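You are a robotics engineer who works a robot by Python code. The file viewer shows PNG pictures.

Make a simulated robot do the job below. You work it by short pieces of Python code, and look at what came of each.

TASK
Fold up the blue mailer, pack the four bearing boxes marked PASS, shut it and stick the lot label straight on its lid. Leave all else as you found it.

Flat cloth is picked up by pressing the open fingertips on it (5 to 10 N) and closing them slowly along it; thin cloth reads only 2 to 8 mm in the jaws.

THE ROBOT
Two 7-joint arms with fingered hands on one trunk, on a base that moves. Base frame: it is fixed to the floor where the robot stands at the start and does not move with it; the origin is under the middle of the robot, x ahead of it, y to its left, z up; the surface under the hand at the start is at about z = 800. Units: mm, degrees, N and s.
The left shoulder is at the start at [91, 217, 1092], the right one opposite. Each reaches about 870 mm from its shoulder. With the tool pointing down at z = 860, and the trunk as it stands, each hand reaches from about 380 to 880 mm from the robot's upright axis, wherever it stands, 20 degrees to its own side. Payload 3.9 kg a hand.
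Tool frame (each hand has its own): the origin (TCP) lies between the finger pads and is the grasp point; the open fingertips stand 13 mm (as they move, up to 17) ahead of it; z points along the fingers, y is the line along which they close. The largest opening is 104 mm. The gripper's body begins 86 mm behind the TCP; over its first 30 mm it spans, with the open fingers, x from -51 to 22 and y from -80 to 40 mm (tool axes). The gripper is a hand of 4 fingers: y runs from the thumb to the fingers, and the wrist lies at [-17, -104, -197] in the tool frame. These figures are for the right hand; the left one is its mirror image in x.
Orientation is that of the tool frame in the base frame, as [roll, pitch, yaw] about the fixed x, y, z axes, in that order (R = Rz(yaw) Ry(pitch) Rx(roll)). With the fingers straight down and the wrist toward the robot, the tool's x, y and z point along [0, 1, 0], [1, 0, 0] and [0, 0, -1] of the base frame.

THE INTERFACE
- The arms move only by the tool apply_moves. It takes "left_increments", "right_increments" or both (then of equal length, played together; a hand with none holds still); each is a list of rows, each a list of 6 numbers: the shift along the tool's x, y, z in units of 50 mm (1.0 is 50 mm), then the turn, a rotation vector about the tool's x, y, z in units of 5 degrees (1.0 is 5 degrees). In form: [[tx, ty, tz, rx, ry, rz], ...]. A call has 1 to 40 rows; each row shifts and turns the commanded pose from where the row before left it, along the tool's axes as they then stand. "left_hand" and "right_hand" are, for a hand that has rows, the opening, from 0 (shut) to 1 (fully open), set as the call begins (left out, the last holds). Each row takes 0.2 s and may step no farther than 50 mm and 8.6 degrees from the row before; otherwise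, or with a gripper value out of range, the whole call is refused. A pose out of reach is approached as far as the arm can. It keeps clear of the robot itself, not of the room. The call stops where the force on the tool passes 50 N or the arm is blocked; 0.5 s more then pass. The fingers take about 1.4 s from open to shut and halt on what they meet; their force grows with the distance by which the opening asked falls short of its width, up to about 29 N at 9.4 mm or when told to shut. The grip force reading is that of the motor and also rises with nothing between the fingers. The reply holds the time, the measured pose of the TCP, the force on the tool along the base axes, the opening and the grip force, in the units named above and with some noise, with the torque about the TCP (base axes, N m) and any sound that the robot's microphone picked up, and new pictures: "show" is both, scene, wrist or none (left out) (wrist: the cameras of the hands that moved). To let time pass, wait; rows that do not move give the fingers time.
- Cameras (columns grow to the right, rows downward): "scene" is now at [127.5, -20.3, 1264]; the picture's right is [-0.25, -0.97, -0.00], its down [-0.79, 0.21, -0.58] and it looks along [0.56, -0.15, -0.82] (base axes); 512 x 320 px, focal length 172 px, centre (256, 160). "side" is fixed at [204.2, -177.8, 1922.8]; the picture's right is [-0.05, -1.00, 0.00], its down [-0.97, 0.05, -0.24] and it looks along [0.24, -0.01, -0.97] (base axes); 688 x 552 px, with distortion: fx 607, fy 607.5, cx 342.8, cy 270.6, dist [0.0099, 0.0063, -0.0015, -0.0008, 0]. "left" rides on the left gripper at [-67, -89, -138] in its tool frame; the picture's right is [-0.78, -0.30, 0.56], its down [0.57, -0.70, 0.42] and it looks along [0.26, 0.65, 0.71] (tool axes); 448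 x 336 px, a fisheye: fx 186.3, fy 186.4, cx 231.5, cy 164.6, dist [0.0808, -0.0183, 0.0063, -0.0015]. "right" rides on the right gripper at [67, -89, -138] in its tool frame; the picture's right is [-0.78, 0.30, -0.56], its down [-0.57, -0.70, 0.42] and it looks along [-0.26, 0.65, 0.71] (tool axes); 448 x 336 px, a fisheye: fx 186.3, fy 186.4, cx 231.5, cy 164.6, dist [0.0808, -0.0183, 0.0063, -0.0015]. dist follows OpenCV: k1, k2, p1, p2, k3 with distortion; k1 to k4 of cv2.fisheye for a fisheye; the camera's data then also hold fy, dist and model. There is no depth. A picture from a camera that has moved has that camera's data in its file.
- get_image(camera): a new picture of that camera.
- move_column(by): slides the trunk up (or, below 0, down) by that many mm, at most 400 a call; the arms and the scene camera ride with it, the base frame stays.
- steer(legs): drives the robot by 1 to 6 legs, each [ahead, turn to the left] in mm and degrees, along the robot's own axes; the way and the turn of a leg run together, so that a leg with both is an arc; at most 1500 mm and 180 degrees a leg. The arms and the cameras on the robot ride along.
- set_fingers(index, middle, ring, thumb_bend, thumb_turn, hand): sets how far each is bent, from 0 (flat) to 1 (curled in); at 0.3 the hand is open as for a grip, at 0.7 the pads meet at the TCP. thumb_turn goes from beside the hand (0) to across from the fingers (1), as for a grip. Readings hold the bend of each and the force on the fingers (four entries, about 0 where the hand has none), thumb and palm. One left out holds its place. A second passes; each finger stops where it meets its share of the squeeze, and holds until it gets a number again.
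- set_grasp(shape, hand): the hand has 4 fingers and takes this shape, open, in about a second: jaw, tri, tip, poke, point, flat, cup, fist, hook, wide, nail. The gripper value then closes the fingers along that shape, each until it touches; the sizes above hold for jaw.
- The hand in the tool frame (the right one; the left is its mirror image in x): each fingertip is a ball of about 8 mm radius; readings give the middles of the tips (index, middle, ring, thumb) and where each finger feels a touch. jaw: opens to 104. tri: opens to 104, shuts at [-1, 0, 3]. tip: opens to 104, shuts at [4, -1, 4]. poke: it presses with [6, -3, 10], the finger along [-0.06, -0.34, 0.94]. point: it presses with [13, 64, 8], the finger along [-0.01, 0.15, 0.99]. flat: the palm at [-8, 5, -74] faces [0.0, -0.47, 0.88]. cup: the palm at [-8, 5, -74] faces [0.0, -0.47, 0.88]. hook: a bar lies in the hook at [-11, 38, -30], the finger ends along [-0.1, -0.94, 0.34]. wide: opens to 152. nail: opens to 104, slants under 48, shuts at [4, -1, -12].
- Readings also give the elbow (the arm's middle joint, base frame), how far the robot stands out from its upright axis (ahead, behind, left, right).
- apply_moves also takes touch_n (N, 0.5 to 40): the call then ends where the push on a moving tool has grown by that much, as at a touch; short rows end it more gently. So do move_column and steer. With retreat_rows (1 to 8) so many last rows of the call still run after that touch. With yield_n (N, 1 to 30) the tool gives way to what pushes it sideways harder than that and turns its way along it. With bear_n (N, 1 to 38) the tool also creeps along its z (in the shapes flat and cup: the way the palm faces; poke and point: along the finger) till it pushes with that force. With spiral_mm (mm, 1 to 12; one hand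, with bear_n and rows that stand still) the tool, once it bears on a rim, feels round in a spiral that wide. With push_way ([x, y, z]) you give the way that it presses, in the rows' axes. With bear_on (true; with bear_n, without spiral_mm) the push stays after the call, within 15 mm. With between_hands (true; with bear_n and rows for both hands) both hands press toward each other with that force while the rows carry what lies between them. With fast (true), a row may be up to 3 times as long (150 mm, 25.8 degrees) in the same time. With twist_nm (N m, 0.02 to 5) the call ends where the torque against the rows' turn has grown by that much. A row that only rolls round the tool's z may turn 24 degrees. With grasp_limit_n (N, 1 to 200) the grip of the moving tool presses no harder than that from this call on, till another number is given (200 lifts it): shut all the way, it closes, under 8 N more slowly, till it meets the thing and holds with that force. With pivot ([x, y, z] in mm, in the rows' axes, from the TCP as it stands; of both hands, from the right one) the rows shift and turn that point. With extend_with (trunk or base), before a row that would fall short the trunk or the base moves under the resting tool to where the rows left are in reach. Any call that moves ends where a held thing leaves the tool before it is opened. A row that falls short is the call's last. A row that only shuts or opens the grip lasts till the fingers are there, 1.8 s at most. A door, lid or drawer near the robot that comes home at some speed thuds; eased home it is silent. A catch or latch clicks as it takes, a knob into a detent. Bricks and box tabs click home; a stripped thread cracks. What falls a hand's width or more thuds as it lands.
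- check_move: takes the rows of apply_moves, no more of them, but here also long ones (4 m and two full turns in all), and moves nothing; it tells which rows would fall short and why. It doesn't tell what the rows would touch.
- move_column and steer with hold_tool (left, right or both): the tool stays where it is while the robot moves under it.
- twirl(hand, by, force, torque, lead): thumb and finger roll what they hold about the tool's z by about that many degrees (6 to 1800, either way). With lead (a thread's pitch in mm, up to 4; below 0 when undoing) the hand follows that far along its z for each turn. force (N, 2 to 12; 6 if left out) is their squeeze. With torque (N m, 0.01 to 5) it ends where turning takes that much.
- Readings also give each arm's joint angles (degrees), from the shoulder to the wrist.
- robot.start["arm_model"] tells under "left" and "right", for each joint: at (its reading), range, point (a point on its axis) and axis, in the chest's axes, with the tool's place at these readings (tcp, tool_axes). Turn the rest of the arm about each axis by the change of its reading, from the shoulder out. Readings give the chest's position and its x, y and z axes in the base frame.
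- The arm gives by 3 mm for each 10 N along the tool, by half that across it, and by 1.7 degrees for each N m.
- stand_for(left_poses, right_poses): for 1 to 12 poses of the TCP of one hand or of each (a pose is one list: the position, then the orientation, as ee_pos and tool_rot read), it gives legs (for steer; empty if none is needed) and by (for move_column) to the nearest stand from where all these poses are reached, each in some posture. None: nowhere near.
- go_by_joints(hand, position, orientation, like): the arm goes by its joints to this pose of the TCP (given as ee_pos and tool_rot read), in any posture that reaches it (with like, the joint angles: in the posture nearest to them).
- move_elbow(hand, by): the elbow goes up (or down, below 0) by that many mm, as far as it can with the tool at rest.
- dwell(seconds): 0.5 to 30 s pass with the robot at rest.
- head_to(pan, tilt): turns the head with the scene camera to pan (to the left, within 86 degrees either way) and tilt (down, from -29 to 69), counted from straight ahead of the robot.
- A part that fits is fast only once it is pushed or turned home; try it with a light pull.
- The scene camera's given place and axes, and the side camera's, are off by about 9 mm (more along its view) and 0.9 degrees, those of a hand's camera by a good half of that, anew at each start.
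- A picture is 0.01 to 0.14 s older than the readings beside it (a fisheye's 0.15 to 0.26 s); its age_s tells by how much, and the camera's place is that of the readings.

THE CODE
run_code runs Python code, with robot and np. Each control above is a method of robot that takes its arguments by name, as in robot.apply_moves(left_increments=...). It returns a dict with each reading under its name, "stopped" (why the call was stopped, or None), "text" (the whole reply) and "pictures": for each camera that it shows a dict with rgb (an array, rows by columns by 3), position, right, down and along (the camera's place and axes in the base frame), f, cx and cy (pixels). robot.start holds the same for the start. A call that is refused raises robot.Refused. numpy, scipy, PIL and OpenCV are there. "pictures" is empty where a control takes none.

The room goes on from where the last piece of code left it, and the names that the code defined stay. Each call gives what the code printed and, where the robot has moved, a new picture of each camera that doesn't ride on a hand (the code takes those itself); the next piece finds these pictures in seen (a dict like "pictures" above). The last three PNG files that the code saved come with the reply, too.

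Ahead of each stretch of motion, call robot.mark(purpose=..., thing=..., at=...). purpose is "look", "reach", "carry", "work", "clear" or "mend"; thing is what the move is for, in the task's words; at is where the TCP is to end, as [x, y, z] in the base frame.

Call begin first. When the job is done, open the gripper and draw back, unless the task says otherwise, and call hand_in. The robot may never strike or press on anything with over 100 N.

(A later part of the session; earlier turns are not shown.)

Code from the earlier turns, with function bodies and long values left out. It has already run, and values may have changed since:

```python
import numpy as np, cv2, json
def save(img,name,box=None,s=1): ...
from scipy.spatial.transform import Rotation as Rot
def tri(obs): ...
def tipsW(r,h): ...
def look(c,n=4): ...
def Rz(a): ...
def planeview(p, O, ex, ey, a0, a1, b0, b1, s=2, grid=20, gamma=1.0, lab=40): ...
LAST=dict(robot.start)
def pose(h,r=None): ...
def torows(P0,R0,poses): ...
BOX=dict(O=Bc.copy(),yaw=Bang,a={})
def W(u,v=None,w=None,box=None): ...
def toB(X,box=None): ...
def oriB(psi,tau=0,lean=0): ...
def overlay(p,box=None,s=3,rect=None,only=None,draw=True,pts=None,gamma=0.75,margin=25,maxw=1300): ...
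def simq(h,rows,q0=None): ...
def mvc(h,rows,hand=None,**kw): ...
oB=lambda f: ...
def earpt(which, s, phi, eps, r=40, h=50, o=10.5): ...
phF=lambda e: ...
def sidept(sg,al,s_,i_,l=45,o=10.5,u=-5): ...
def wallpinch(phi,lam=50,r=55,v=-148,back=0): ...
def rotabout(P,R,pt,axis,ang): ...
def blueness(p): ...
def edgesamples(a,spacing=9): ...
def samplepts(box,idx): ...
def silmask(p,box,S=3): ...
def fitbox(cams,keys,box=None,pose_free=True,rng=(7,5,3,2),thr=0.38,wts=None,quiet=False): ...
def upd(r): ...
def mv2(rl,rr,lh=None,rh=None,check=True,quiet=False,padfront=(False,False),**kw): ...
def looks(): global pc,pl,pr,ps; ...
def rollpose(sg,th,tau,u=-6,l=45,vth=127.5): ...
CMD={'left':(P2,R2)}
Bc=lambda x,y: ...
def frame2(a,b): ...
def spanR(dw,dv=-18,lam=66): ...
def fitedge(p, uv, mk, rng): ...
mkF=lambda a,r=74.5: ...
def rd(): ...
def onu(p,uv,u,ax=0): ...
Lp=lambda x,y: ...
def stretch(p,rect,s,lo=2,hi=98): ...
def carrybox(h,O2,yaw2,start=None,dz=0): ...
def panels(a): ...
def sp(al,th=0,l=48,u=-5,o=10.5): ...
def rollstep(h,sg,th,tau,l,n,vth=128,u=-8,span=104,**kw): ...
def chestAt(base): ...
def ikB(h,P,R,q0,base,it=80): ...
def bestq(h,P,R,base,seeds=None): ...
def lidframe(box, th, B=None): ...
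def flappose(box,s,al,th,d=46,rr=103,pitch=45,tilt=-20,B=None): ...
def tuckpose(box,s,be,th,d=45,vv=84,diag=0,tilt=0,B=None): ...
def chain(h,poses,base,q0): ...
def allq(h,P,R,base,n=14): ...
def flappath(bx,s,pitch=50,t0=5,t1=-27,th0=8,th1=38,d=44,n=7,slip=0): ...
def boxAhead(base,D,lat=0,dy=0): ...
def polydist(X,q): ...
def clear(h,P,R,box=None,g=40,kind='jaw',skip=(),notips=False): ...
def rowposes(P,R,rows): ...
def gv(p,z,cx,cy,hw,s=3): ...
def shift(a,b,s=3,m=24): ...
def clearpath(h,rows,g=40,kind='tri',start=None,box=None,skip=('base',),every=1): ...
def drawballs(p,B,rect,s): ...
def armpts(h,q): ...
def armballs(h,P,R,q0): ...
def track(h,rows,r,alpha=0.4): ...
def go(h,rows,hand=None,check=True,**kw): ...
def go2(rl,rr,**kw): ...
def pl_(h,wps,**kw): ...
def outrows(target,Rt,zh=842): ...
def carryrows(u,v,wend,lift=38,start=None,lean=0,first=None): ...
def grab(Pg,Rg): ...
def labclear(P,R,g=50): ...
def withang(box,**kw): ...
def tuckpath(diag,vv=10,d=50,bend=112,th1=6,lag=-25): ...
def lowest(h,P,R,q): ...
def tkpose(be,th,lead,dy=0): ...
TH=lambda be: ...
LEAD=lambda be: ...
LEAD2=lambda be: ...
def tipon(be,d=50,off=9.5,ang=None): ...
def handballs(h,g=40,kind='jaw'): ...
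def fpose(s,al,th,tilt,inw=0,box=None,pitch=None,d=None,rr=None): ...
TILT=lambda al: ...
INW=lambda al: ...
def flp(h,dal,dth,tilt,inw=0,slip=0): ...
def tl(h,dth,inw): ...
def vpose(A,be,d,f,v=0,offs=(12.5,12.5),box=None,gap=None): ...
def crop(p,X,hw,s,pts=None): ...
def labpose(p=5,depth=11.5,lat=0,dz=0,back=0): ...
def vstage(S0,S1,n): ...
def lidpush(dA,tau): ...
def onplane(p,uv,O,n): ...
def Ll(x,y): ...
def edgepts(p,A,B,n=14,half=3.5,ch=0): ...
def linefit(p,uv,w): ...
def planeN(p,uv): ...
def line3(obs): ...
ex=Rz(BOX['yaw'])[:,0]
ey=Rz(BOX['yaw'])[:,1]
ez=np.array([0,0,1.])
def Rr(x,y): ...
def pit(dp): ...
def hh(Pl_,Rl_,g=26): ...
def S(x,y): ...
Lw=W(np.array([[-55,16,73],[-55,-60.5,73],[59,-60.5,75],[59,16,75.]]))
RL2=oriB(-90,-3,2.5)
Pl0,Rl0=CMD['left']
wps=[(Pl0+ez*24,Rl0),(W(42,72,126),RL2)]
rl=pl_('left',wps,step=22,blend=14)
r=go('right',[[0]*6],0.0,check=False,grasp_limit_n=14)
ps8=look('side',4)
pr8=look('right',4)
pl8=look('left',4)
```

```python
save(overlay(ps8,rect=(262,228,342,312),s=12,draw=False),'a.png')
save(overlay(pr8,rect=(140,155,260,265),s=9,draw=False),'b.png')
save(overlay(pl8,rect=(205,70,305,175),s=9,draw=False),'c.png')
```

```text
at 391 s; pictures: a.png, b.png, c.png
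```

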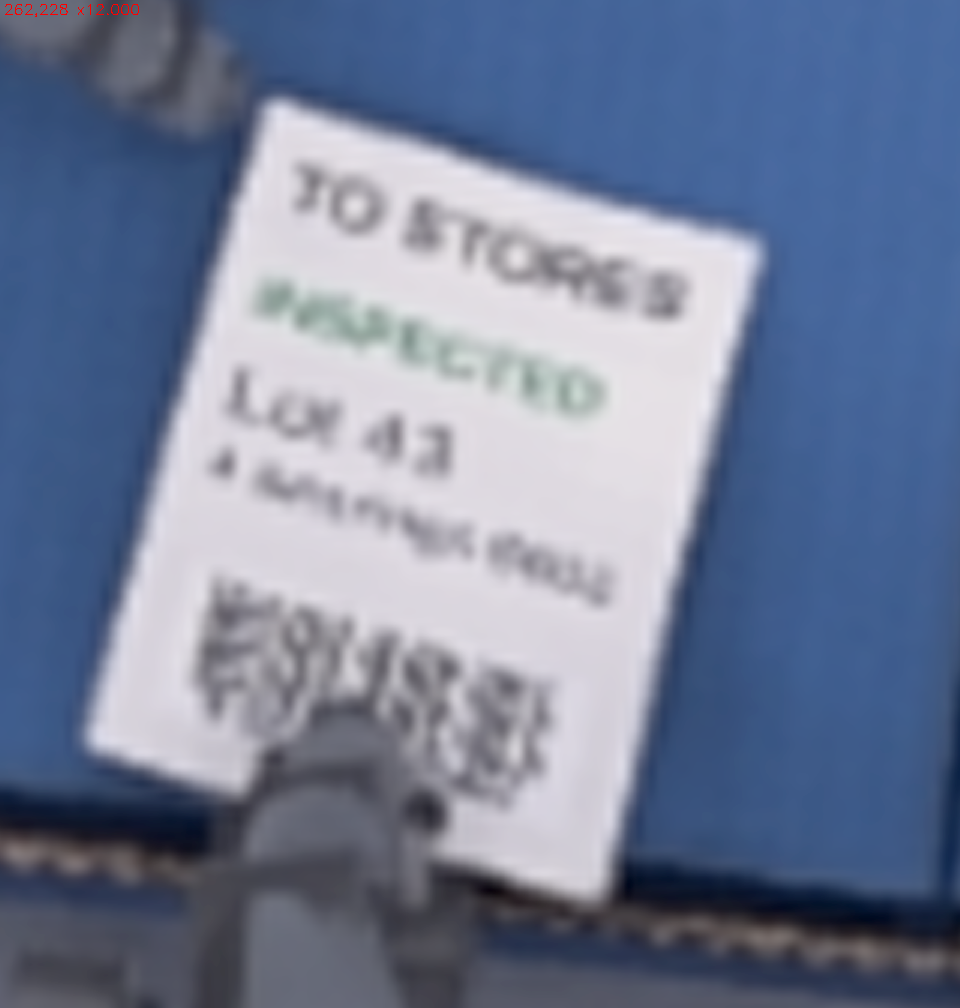

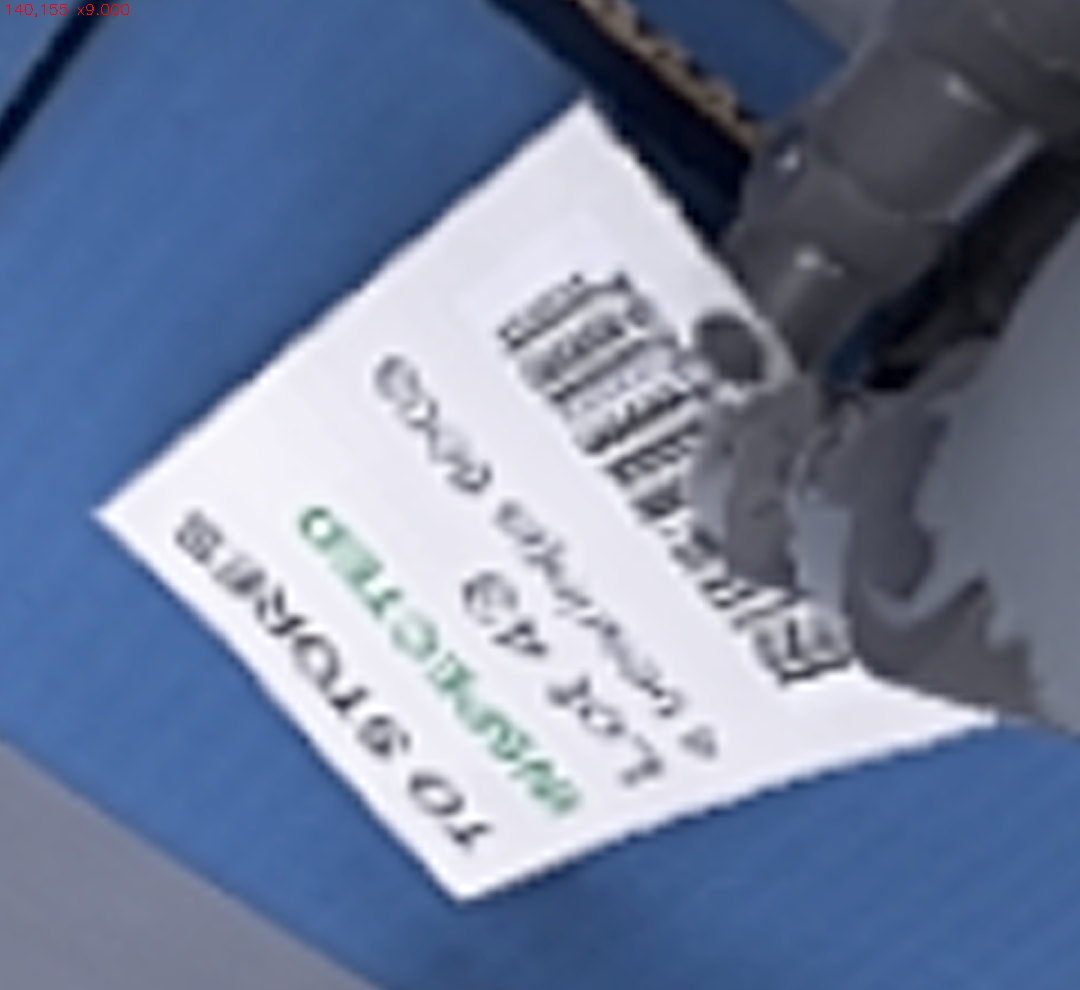

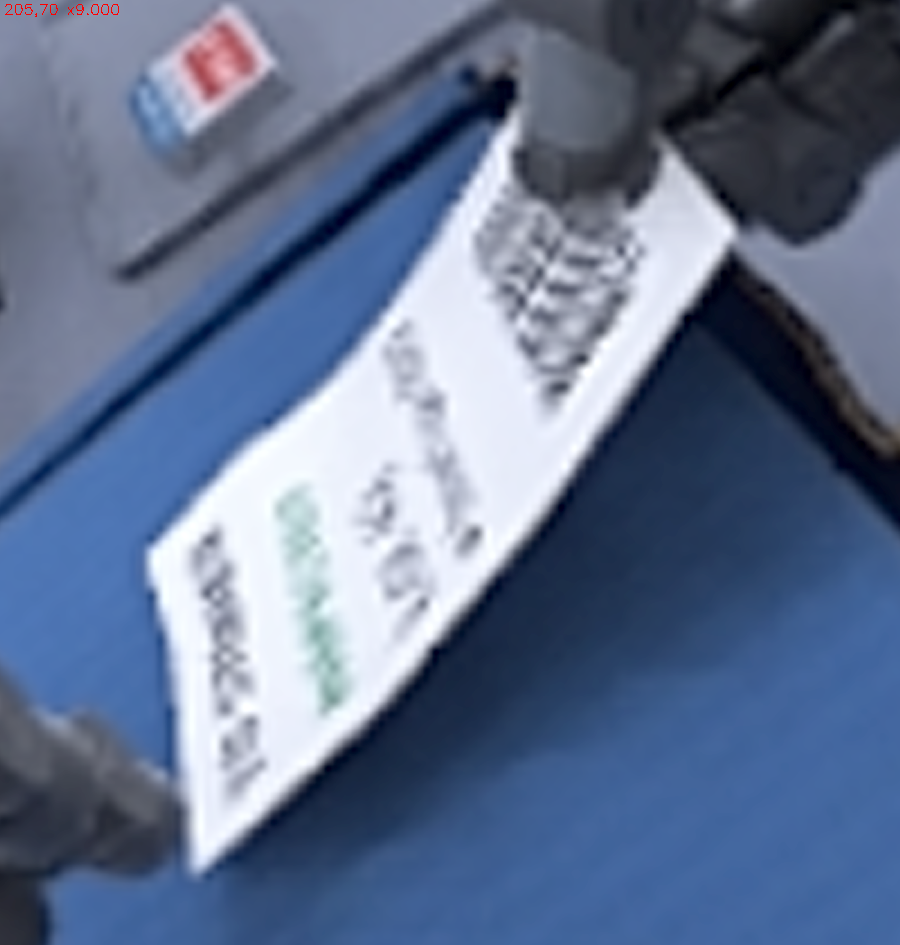

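```python
def S(x,y): return [262+x/12,228+y/12]
def Rr(x,y): return [140+x/9,155+y/9]
def Ll(x,y): return [205+x/9,70+y/9]
obs={'NL':[(ps8,S(82,745)),(pl8,Ll(738,230))],'NR':[(ps8,S(606,905)),(pr8,Rr(585,97))],'FR':[(ps8,S(767,238)),(pr8,Rr(92,513)),(pl8,Ll(146,550))],'FL':[(ps8,S(266,95)),(pr8,Rr(460,902)),(pl8,Ll(196,877))]}
C={}
for k,o in obs.items():
    X,e=tri(o); C[k]=toB(X); print(k,C[k].round(1),np.round(e,1))
eNs=np.vstack([edgepts(ps8,S(82,745),S(225,795),5,2.0),edgepts(ps8,S(480,868),S(606,905),5,2.0)])
eNr=edgepts(pr8,Rr(585,97),Rr(790,355),12,2.0)
b,res,s_=line3([(ps8,eNs),(pr8,eNr)]); print('near',b.round(3),'heading %.1f rise %.1f'%(np.degrees(np.arctan2(-b[0],b[1])),np.degrees(np.arcsin(b[2]))),res,s_)
eLs=edgepts(ps8,S(82,745),S(142,530),10,2.0); eLl=edgepts(pl8,Ll(738,230),Ll(550,500),12,2.0)
a,res,s_=line3([(ps8,eLs),(pl8,eLl)]); print('left1',a.round(3),'heading %.1f fall %.1f'%(np.degrees(np.arctan2(a[1],a[0])),-np.degrees(np.arcsin(a[2]))),res,s_, a@b)
eRs=edgepts(ps8,S(606,905),S(655,690),10,2.0); eRl=edgepts(pl8,Ll(505,135),Ll(390,305),12,2.0)
a2,res,s_=line3([(ps8,eRs),(pl8,eRl)]); print('right1',a2.round(3),'heading %.1f fall %.1f'%(np.degrees(np.arctan2(a2[1],a2[0])),-np.degrees(np.arcsin(a2[2]))),res,s_, a2@b)
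print(toB(pose('right')[0]), (C['NL']-C['NR'])/np.linalg.norm(C['NL']-C['NR']))
```

```text
NL [-72.1  14.8 123. ] [0.1 0.1]
NR [-83.  -58.5 105.5] [1.5 1.5]
FR [ 25.7 -66.9  73.9] [1.4 1.5 0.5]
FL [35.7  8.8 86.1] [0.9 0.9 0. ]
near [0.123 0.948 0.293] heading -7.4 rise 17.0 [np.float64(0.09), np.float64(0.3)] [1.407 0.139]
left1 [ 0.907 -0.033 -0.419] heading -2.1 fall 24.8 [np.float64(0.07), np.float64(0.09)] [1.242 0.676] -0.042285872637096975
right1 [ 0.916 -0.039 -0.4  ] heading -2.4 fall 23.6 [np.float64(0.09), np.float64(0.21)] [1.223 0.709] -0.04121808493049646
[-72.48181628 -21.75553947 117.6       ] [0.1434282  0.96272387 0.2293275 ]
at 391 s; pictures: none, as the robot has not moved
```

```python
print(toB(pose('left')[0]).round(1), toB(CMD['left'][0]).round(1), toB(tipsW(LAST,'left')).round(1))
def frame(a,b):
    M=np.c_[a,b,np.cross(a,b)]; u_,s_,vt=np.linalg.svd(M); return u_@vt
Fc=frame(np.array([0.911,-0.036,-0.41]),np.array([0.135,0.955,0.265]))
def Ft(sl): return frame(np.array([np.cos(np.radians(sl)),0,-np.sin(np.radians(sl))]),np.array([0,1.,0]))
Bz=Rz(BOX['yaw']); Pc,Rc=pose('right')
FT=Rc.T@Bz@Fc; NT=(W(-77.5,-21.9,114.3)-Pc)@Rc   # label frame and near-edge middle in the tool frame
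def handfor(N,sl):
    R=Bz@Ft(sl)@FT.T; return W(*N)-R@NT,R
print(FT.round(3),NT.round(1))
Ph,Rh=handfor((-39.5,-22.5,135),18.5); print(toB(Ph).round(1),Rot.from_matrix(Rh).as_euler('xyz',degrees=True).round(1))
Pm=handfor((-70,-26,131),21)
rows=pl_('right',[Pm,(Ph,Rh)],step=9,astep=4.5,blend=8,ease=False)
print(len(rows),simq('right',rows))
for p_,r_ in rowposes(*CMD['right'],rows): print(toB(p_).round(1),clear('right',p_,r_,g=4,kind='tri'))
Pf,Rf=handfor((-44,-22.5,113),26); print(toB(Pf).round(1),clear('right',Pf,Rf,g=4,kind='tri'),clear('right',Pf,Rf,g=16,kind='tri'))
print(robot.check_move(right_increments=rows)['text'][:100])
```

```text
[ 41.8  74.9 119.6] [ 42.  72. 126.] [[ 30.3  17.7 112.6]
 [ 52.6  15.9 113. ]
 [ 76.8  15.4 117.3]
 [ 41.5 134.9 121.4]]
[[ 0.046 -0.926  0.375]
 [-0.104 -0.378 -0.92 ]
 [ 0.994  0.003 -0.114]] [-0.3  5.4 -2.7]
[-34.9 -20.8 138.5] [-116.7  -19.9  -89.9]
8 ([(27, 0), (27, 0), (28, 0), (28, 0), (30, 0), (31, 0), (32, 0), (34, 0)], array([109.,  38., -97., 110.,  77., -81., -99.]))
[-70.9 -22.1 121.2] (23.3, 'F', [-11.0, 19.0, -7.0])
[-69.3 -22.7 125. ] (25.9, 'F', [-11.0, 19.0, -7.0])
[-67.6 -23.4 128.8] (28.8, 'F', [-11.0, 19.0, -7.0])
[-65.6 -24.  132.7] (31.3, 'F', [-11.0, 29.0, -16.0])
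[-58.3 -23.5 135.2] (31.0, 'F', [-11.0, 29.0, -16.0])
[-50.5 -22.6 136.3] (28.4, 'F', [-35.0, 35.0, -30.0])
[-42.7 -21.7 137.4] (25.7, 'F', [-35.0, 35.0, -30.0])
[-34.9 -20.8 138.5] (24.7, 'F', [-35.0, 35.0, -30.0])
[-39.  -20.8 115.9] (11.1, 'F', [-11.0, 38.0, -26.0]) (9.8, 'F', [-11.0, 41.0, -26.0])
every row is in reach
right fingertips at the last pose, as now bent (base frame): [[452.0, -116.0,
at 393 s; pictures: scene, side
```

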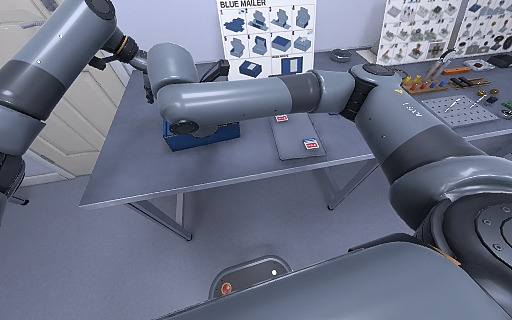

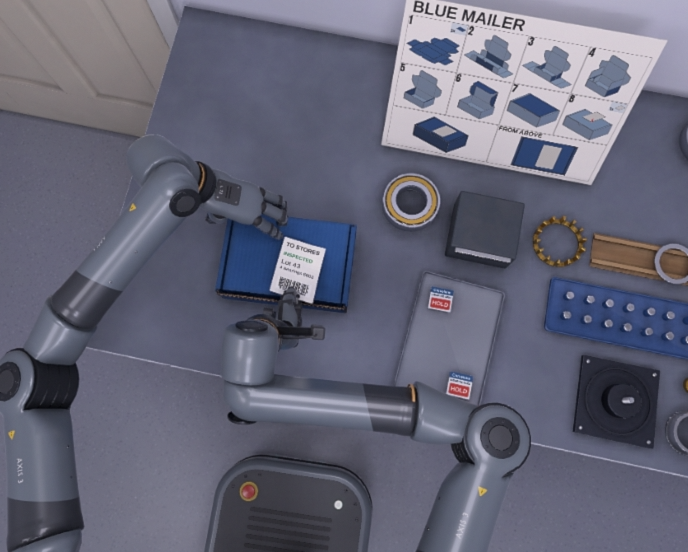

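```python
CMD['left']=pose('left'); Pl0,Rl0=CMD['left']
rl=pl_('left',[(Pl0+ez*11+ey*4,RL2)],n=4,ease=False)+[[0]*6]*(len(rows)-4)
robot.mark(purpose='mend',thing='lot label',at=[float(x) for x in Ph.round()])
r=go2(rl,rows)
print(r['right_fingertips'])
ps8=look('side',4); pr8=look('right',4); pl8=look('left',4)
print(toB(pose('right')[0]).round(1),toB(pose('left')[0]).round(1))
Lh=W(np.array([[-39.5,15.7,135],[-39.5,-60.7,135],[61,-60.7,81],[61,15.7,81.]]))
save(crop(pr8,Lh.mean(0),60,8,Lh),'a.png'); save(crop(pl8,Lh.mean(0),60,8,Lh),'b.png'); save(crop(ps8,Lh.mean(0),42,12,Lh),'c.png')
```

```text
t=395.4 stopped=None
left pos [547.3, -18.2, 935.2] rot [-177.0, -2.1, -10.0] F [-0.9, -0.5, 0.2] T [-0.01, 0.01, 0.02] gap 96.8 grip 0.1 ff [0.0, 0.1, 0.0, 0.1, 0.0, 0.0] q [73, 43, -45, 69, 100, -85, -51]
right pos [454.1, -104.7, 941.4] rot [-116.8, -20.1, -89.9] F [-1.0, -0.6, -0.2] T [-0.01, -0.04, -0.01] gap 0.0 grip 13.9 ff [4.6, 7.2, 0.0, 0.1, 12.4, 0.0] q [86, 35, -76, 109, 61, -100, -106]
right_touch: [[10.5, 7.2, 3.0], [-8.8, 0.0, 2.1], None, [-1.9, 1.5, 3.3]]
left joints allow a turn about the tool's z of: [30.0, -70.0]
right joints allow a turn about the tool's z of: [170.0, -130.0]
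[[8.2, 12.0, 3.8], [-10.5, 4.7, 2.7], [-30.2, -4.9, -65.4], [0.2, -4.2, 1.7]]
[-34.9 -22.2 139.1] [ 42.   79.  132.9]
at 397 s; pictures: scene, side, a.png, b.png, c.png
```

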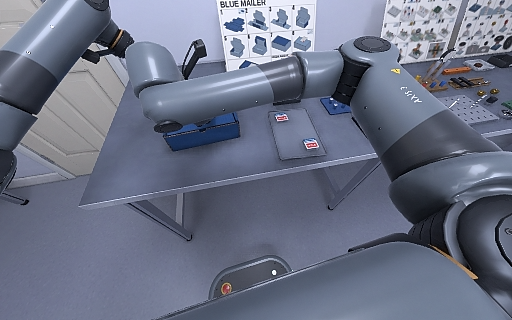

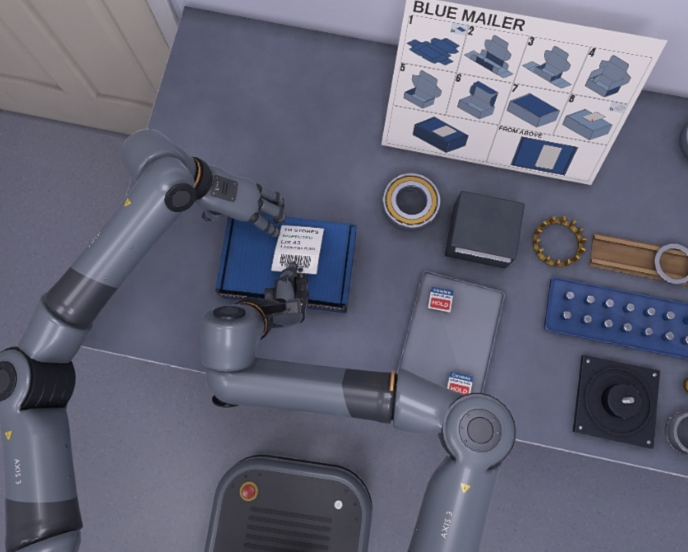

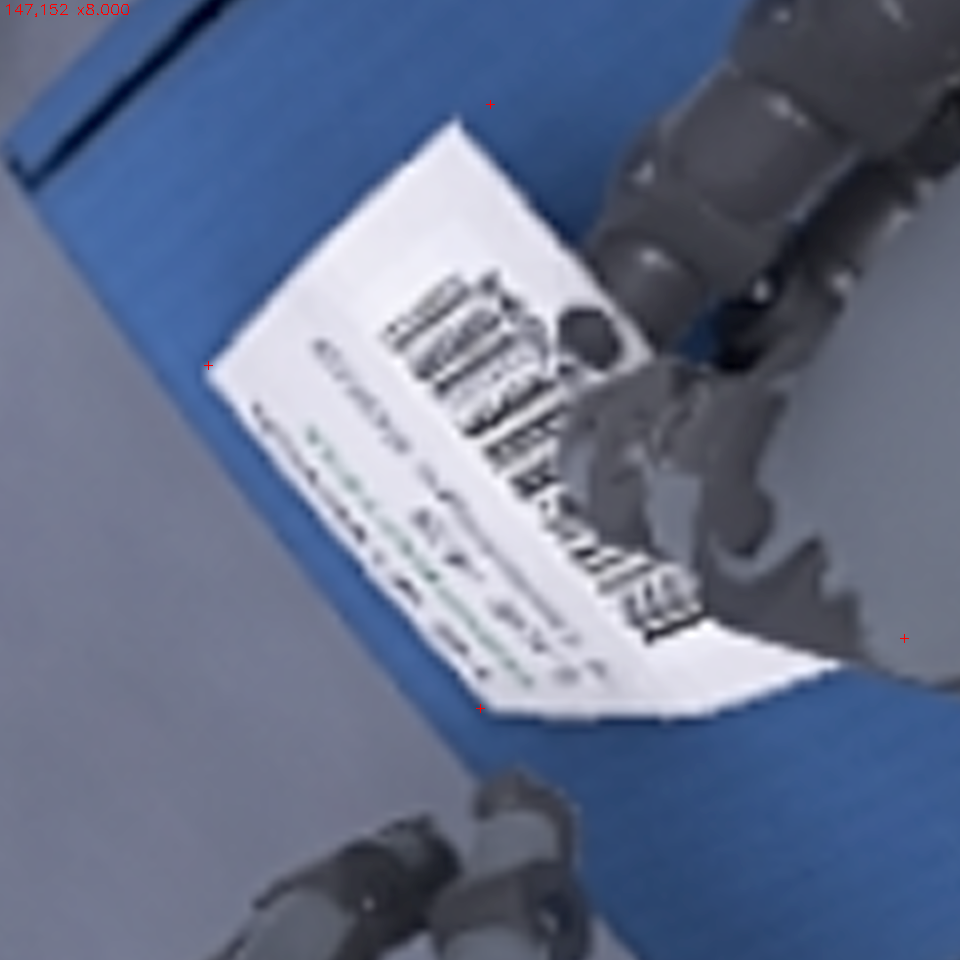

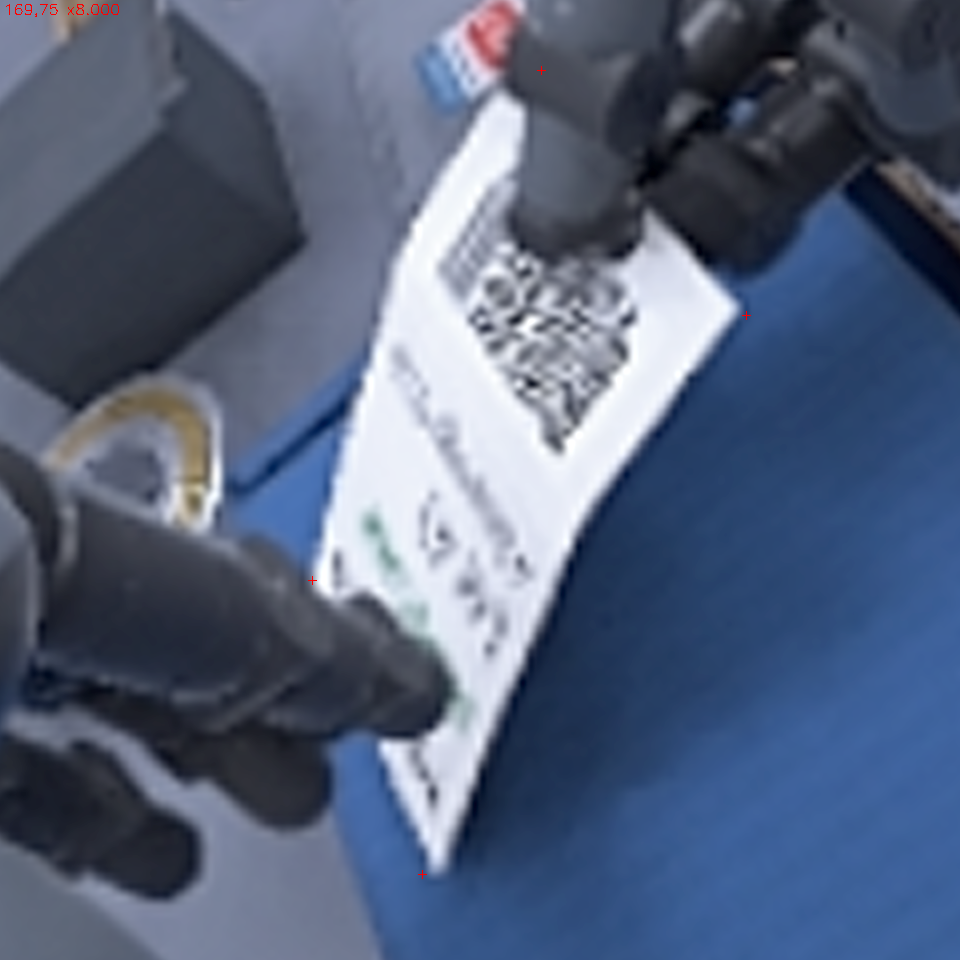

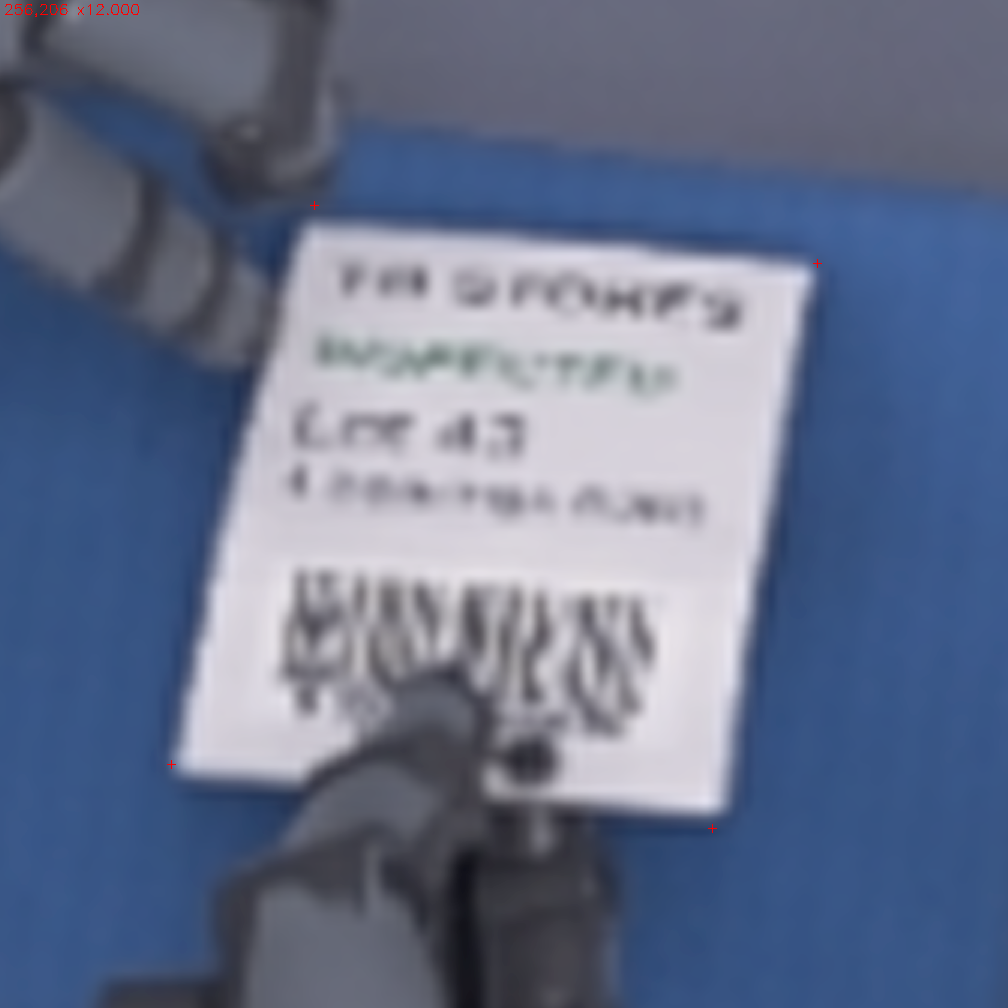

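```python
def S(x,y): return [255+x/12,206+y/12]
def Rr(x,y): return [147+x/8,152+y/8]
def Ll(x,y): return [169+x/8,75+y/8]
obs={'NL':[(ps8,S(172,775)),(pl8,Ll(742,308))],'NR':[(ps8,S(725,813)),(pr8,Rr(457,117))],'FR':[(ps8,S(816,264)),(pr8,Rr(207,373))],'FL':[(ps8,S(303,224)),(pr8,Rr(490,712)),(pl8,Ll(440,880))]}
C={}
for k,o in obs.items():
    X,e=tri(o); C[k]=toB(X); print(k,C[k].round(1),np.round(e,1))
eFs=edgepts(ps8,S(303,224),S(816,264),half=2.0); eNs=np.vstack([edgepts(ps8,S(172,775),S(300,785),5,2.0),edgepts(ps8,S(610,805),S(725,813),5,2.0)])
print('far',linefit(ps8,eFs,81),'near',linefit(ps8,eNs,135))
eFr=edgepts(pr8,Rr(207,373),Rr(490,712),20,1.8); eNr=edgepts(pr8,Rr(457,117),Rr(640,340),12,2.0)
for nm,o in (('far',[(ps8,eFs),(pr8,eFr)]),('near',[(ps8,eNs),(pr8,eNr)])):
    d,res,s_=line3(o); print(nm,'heading %.1f rise to left %.1f'%(np.degrees(np.arctan2(-d[0],d[1])),np.degrees(np.arcsin(d[2]))),res,s_)
m=(C['FL']+C['FR']-C['NL']-C['NR'])/2; print(m,np.degrees(np.arctan2(m[1],m[0])))
```

```text
NL [-40.6  16.6 137.1] [1. 1.]
NR [-39.1 -61.2 142.5] [0.2 0.2]
FR [ 59.5 -59.3  84.5] [0.4 0.4]
FL [58.6 18.1 80.8] [1.1 1.6 0.5]
far (array([ 59.4, -20. ,  81. ]), np.float64(1.89), np.float64(0.24)) near (array([-38.8, -22.1, 135. ]), np.float64(2.37), np.float64(0.15))
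far heading 1.5 rise to left -1.3 [np.float64(0.13), np.float64(0.18)] [1.385 0.288]
near heading 2.0 rise to left -1.4 [np.float64(0.08), np.float64(0.32)] [1.403 0.177]
[ 98.87833617   1.69732969 -57.17976169] 0.983433590987545
at 397 s; pictures: none, as the robot has not moved
```

```python
Pc,Rc=pose('right'); CMD['right']=(Pc,Rc)
Nc=W(-39.8,-22.3,139.5); NT2=(Nc-Pc)@Rc
ch=np.array([0.866,0,-0.5])@Bz.T
R1=Rz(-1.0)@Rot.from_rotvec(np.radians(1.5)*ch).as_matrix()@Rc
def hp(N,dp):
    R=Rot.from_rotvec(np.radians(dp)*ey).as_matrix()@R1; return W(*N)-R@NT2,R
wps=[hp((-39.3,-22.3,131),0),hp((-43.5,-22.3,121),3.5),hp((-47,-22.3,111.5),7.5)]
rows=pl_('right',wps,step=5.5,astep=2.5,ease=False)
for p_,r_ in rowposes(Pc,Rc,rows): print(toB(p_).round(1),clear('right',p_,r_,g=4,kind='tri'),clear('right',p_,r_,g=16,kind='tri')[0])
robot.mark(purpose='carry',thing='lot label',at=[float(x) for x in wps[-1][0].round()])
r=go('right',rows,touch_n=2.5)
ps8=look('side',4); pr8=look('right',4); pl8=look('left',4)
print(toB(pose('right')[0]).round(1))
Lh=W(np.array([[-47,15.9,111.5],[-47,-60.5,111.5],[61,-60.5,75],[61,15.9,75.]]))
save(crop(pr8,Lh.mean(0),60,8,Lh),'a.png'); save(crop(pl8,Lh.mean(0),60,8,Lh),'b.png'); save(crop(ps8,Lh.mean(0),42,12,Lh),'c.png')
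```

```text
[-34.7 -22.3 134.1] (20.4, 'F', [-11.0, 48.0, -35.0]) 19.8
[-35.  -22.4 129.2] (16.4, 'F', [-11.0, 48.0, -35.0]) 15.9
[-36.9 -22.4 124.6] (14.0, 'F', [-35.0, 35.0, -30.0]) 13.3
[-38.8 -22.4 119.9] (11.9, 'F', [-35.0, 35.0, -30.0]) 10.3
[-40.5 -22.4 115.2] (9.2, 'F', [-11.0, 38.0, -26.0]) 8.0
[-42.2 -22.4 110.5] (7.0, 'F', [-11.0, 38.0, -26.0]) 5.4
t=398.6 stopped=None
right pos [447.3, -104.3, 911.6] rot [-124.4, -17.4, -89.3] F [0.0, 0.3, 0.4] T [-0.08, 0.01, 0.01] gap 0.0 grip 14.4 ff [4.6, 7.2, 0.0, 0.1, 12.5, 0.0] q [85, 34, -75, 106, 67, -99, -107]
right_touch: [[9.9, 7.3, 3.8], [-9.2, -0.4, 1.7], None, [-1.7, 2.5, 3.5]]
right joints allow a turn about the tool's z of: [170.0, -130.0]
[-41.7 -23.  109.3]
at 400 s; pictures: scene, side, a.png, b.png, c.png
```

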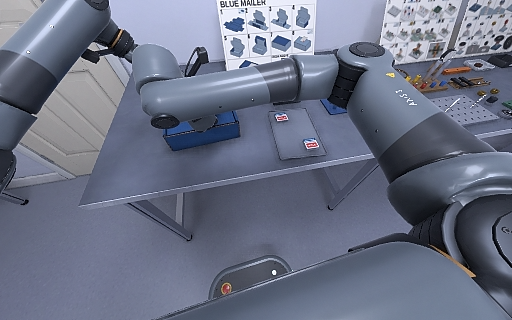

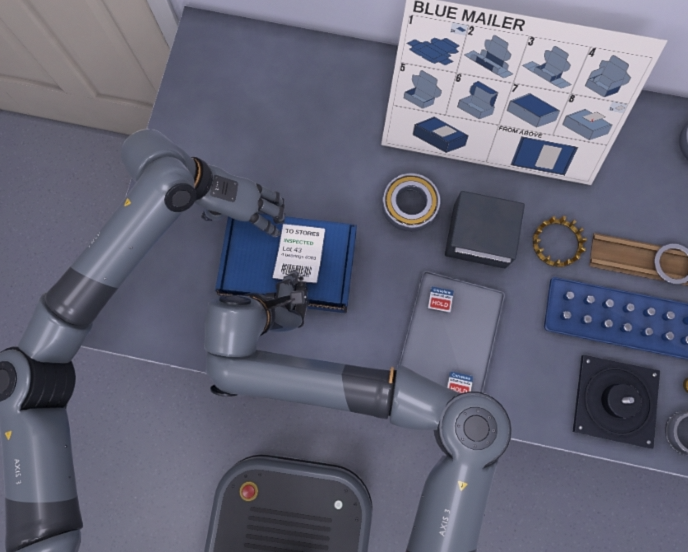

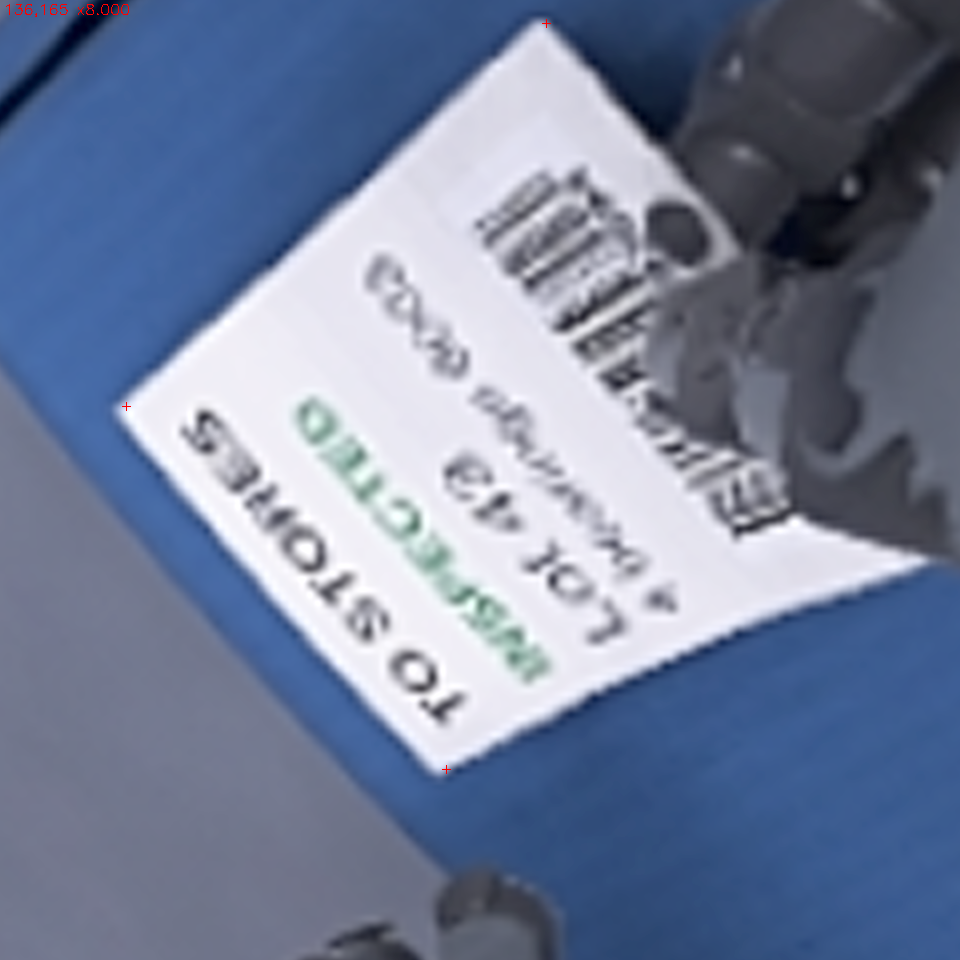

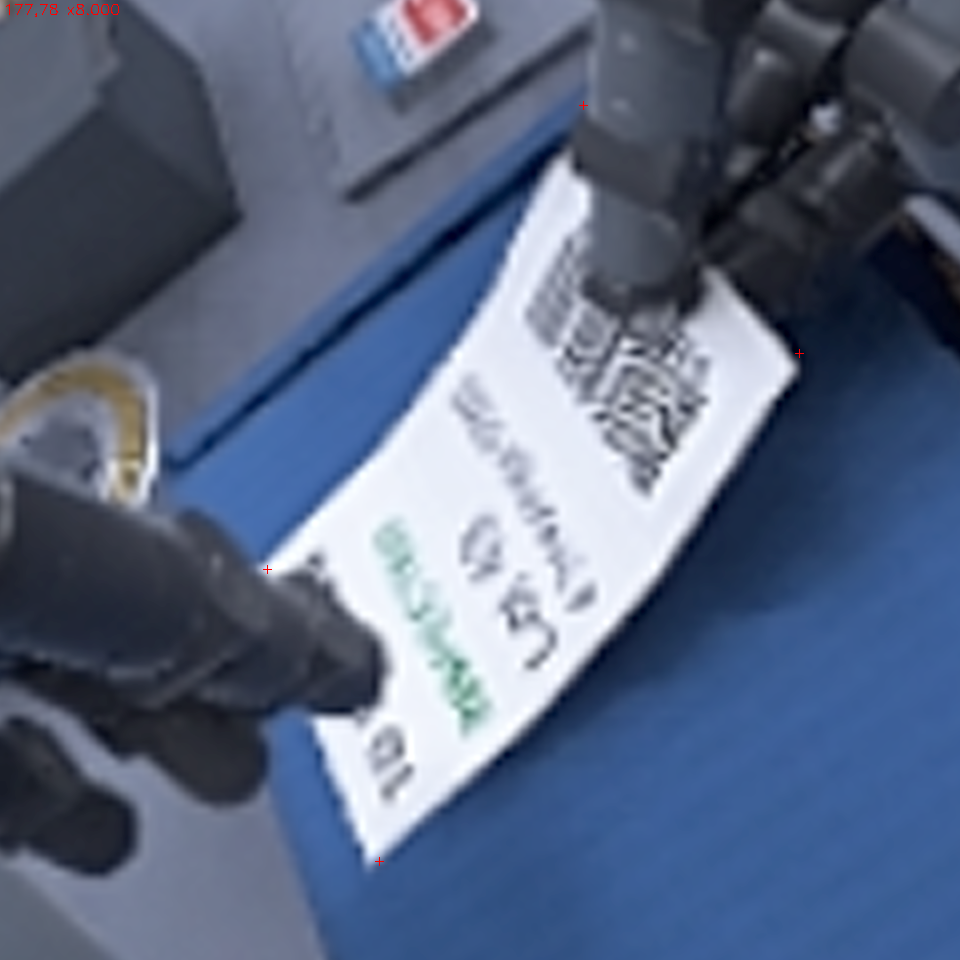

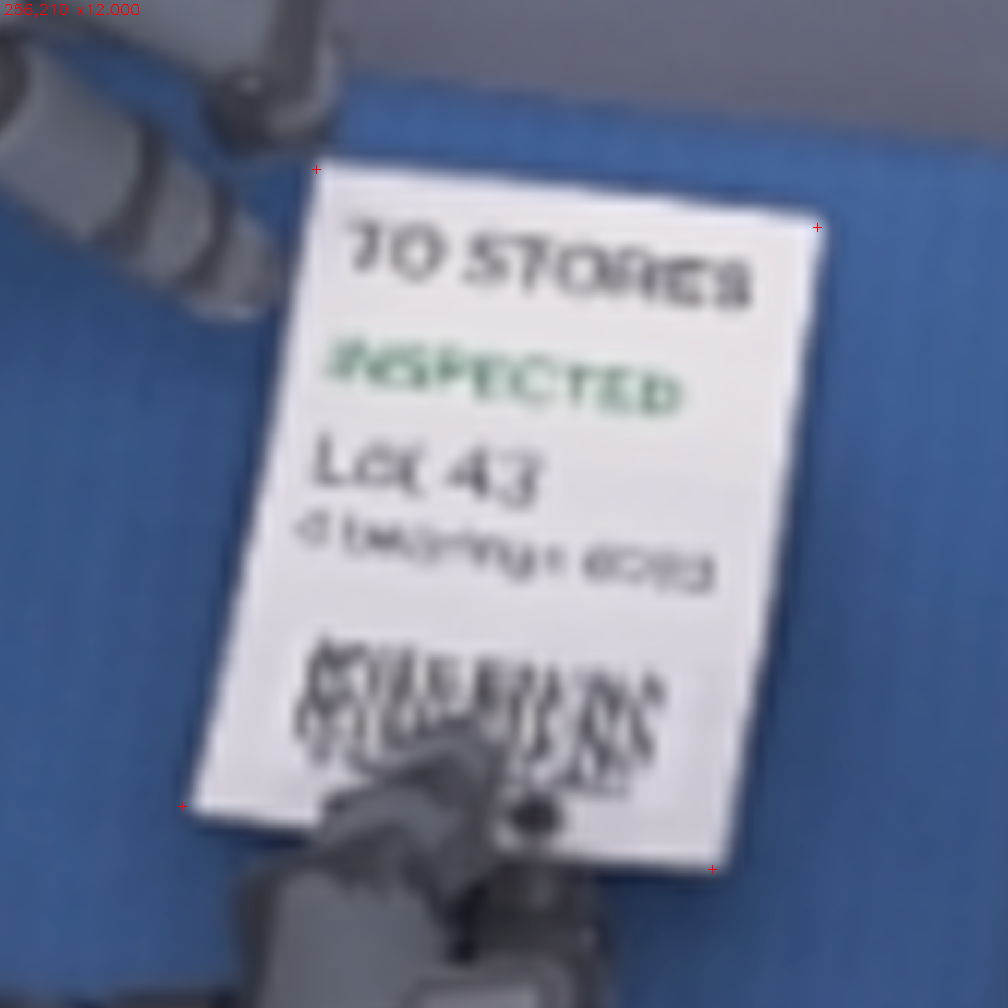

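```python
Pr_,Rr_=pose('right'); Br=handballs('right',0,'tri'); Xr=Pr_+Br[:,:3]@Rr_.T
CMD['left']=pose('left')
wps=[(W(41.5,37,122),RL2),(W(41.5,37,101),RL2)]
rows=pl_('left',wps,step=16,blend=10,ease=False)
for p_,r_ in rowposes(*CMD['left'],rows): print(toB(p_).round(),hh(p_,r_,97))
robot.mark(purpose='reach',thing='lot label',at=[float(x) for x in wps[-1][0].round()])
r=go('left',rows,quiet=True)
print(toB(tipsW(r,'left')).round(1))
robot.mark(purpose='work',thing='lot label',at=[float(x) for x in W(41.5,37,88).round()])
rows2=torows(*CMD['left'],[(W(41.5,37,w),RL2) for w in (97,94,91.5,89.5,87.5,85.5,84)])
r=go('left',rows2,check=False,touch_n=4.0)
print(toB(tipsW(r,'left')).round(1))
if r['stopped']:
    r=go('left',[[0]*6]*7,check=False,bear_n=12,bear_on=True)
    print(toB(tipsW(r,'left')).round(1), r['left_fingertips'])
ps8=look('side',4); pr8=look('right',4); pl8=look('left',4)
save(crop(pr8,Lh.mean(0),60,8,Lh),'a.png'); save(crop(pl8,Lh.mean(0),80,6,Lh),'b.png'); save(crop(ps8,Lh.mean(0),42,12,Lh),'c.png')
```

```text
[ 42.  64. 129.] (55, [-12.0, 56.0, 3.0], [0.0, -8.0, 2.0])
[ 42.  49. 125.] (50, [-12.0, 56.0, 3.0], [0.0, -8.0, 2.0])
[ 42.  38. 116.] (48, [-12.0, 58.0, -8.0], [0.0, -8.0, 2.0])
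[ 42.  37. 101.] (47, [-12.0, 59.0, -20.0], [0.0, -8.0, 2.0])
[[ 31.7 -20.3  93.1]
 [ 54.  -22.4  93.5]
 [ 78.2 -23.1  97.8]
 [ 43.9  96.7 102.1]]
t=403.3 stopped=stopped in row 6 (left hand): the force on the tool changed by as much as was asked; the commanded pose now lies on the row's line, as far along as the tool got
left pos [540.6, -59.7, 892.5] rot [-177.4, -2.7, -9.9] F [0.0, -0.1, 0.7] T [-0.02, -0.02, -0.03] gap 96.8 grip 0.1 ff [0.0, 0.8, 0.0, 0.0, 0.1, 0.0] q [71, 38, -47, 70, 97, -80, -49]
left_touch: [None, [7.6, 62.9, 13.0], None, None]
right_touch: [[10.5, 6.9, 4.7], [-10.4, -1.0, 1.4], None, [-2.1, 1.8, 2.6]]
left joints allow a turn about the tool's z of: [30.0, -40.0]
stopped in row 6 (left hand): the force on the tool changed by as much as was asked; the commanded pose now lies on the row's line, as far along as the tool got
[[ 31.1 -20.3  83.4]
 [ 54.2 -23.   83.3]
 [ 77.7 -22.5  88.2]
 [ 42.2  97.   91.8]]
t=404.9 stopped=None
left pos [539.4, -60.6, 891.7] rot [-178.4, -3.3, -9.9] F [-1.0, 2.7, 12.9] T [-0.7, 0.01, -0.04] gap 96.8 grip 0.0 ff [0.0, 12.0, 0.0, 0.1, 0.1, 0.1] q [70, 38, -46, 70, 97, -79, -50]
left_mean force: [-0.35, 1.7, 8.93]
left_still pressing with: 12
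left_touch: [None, [7.7, 62.5, 12.5], None, None]
right_mean force: [1.85, -0.53, -1.0]
right_touch: [[9.6, 6.6, 4.3], [-9.8, 0.5, 2.1], None, [-1.8, 2.7, 3.4]]
left joints allow a turn about the tool's z of: [30.0, -50.0]
[[ 30.1 -21.5  83.4]
 [ 53.2 -24.2  83.7]
 [ 76.6 -23.7  88.8]
 [ 41.2  95.9  90. ]] [[-11.7, 57.5, 3.7], [11.3, 60.2, 4.7], [35.0, 59.6, 1.0], [-0.3, -60.0, 1.1]]
at 406 s; pictures: scene, side, a.png, b.png, c.png
```

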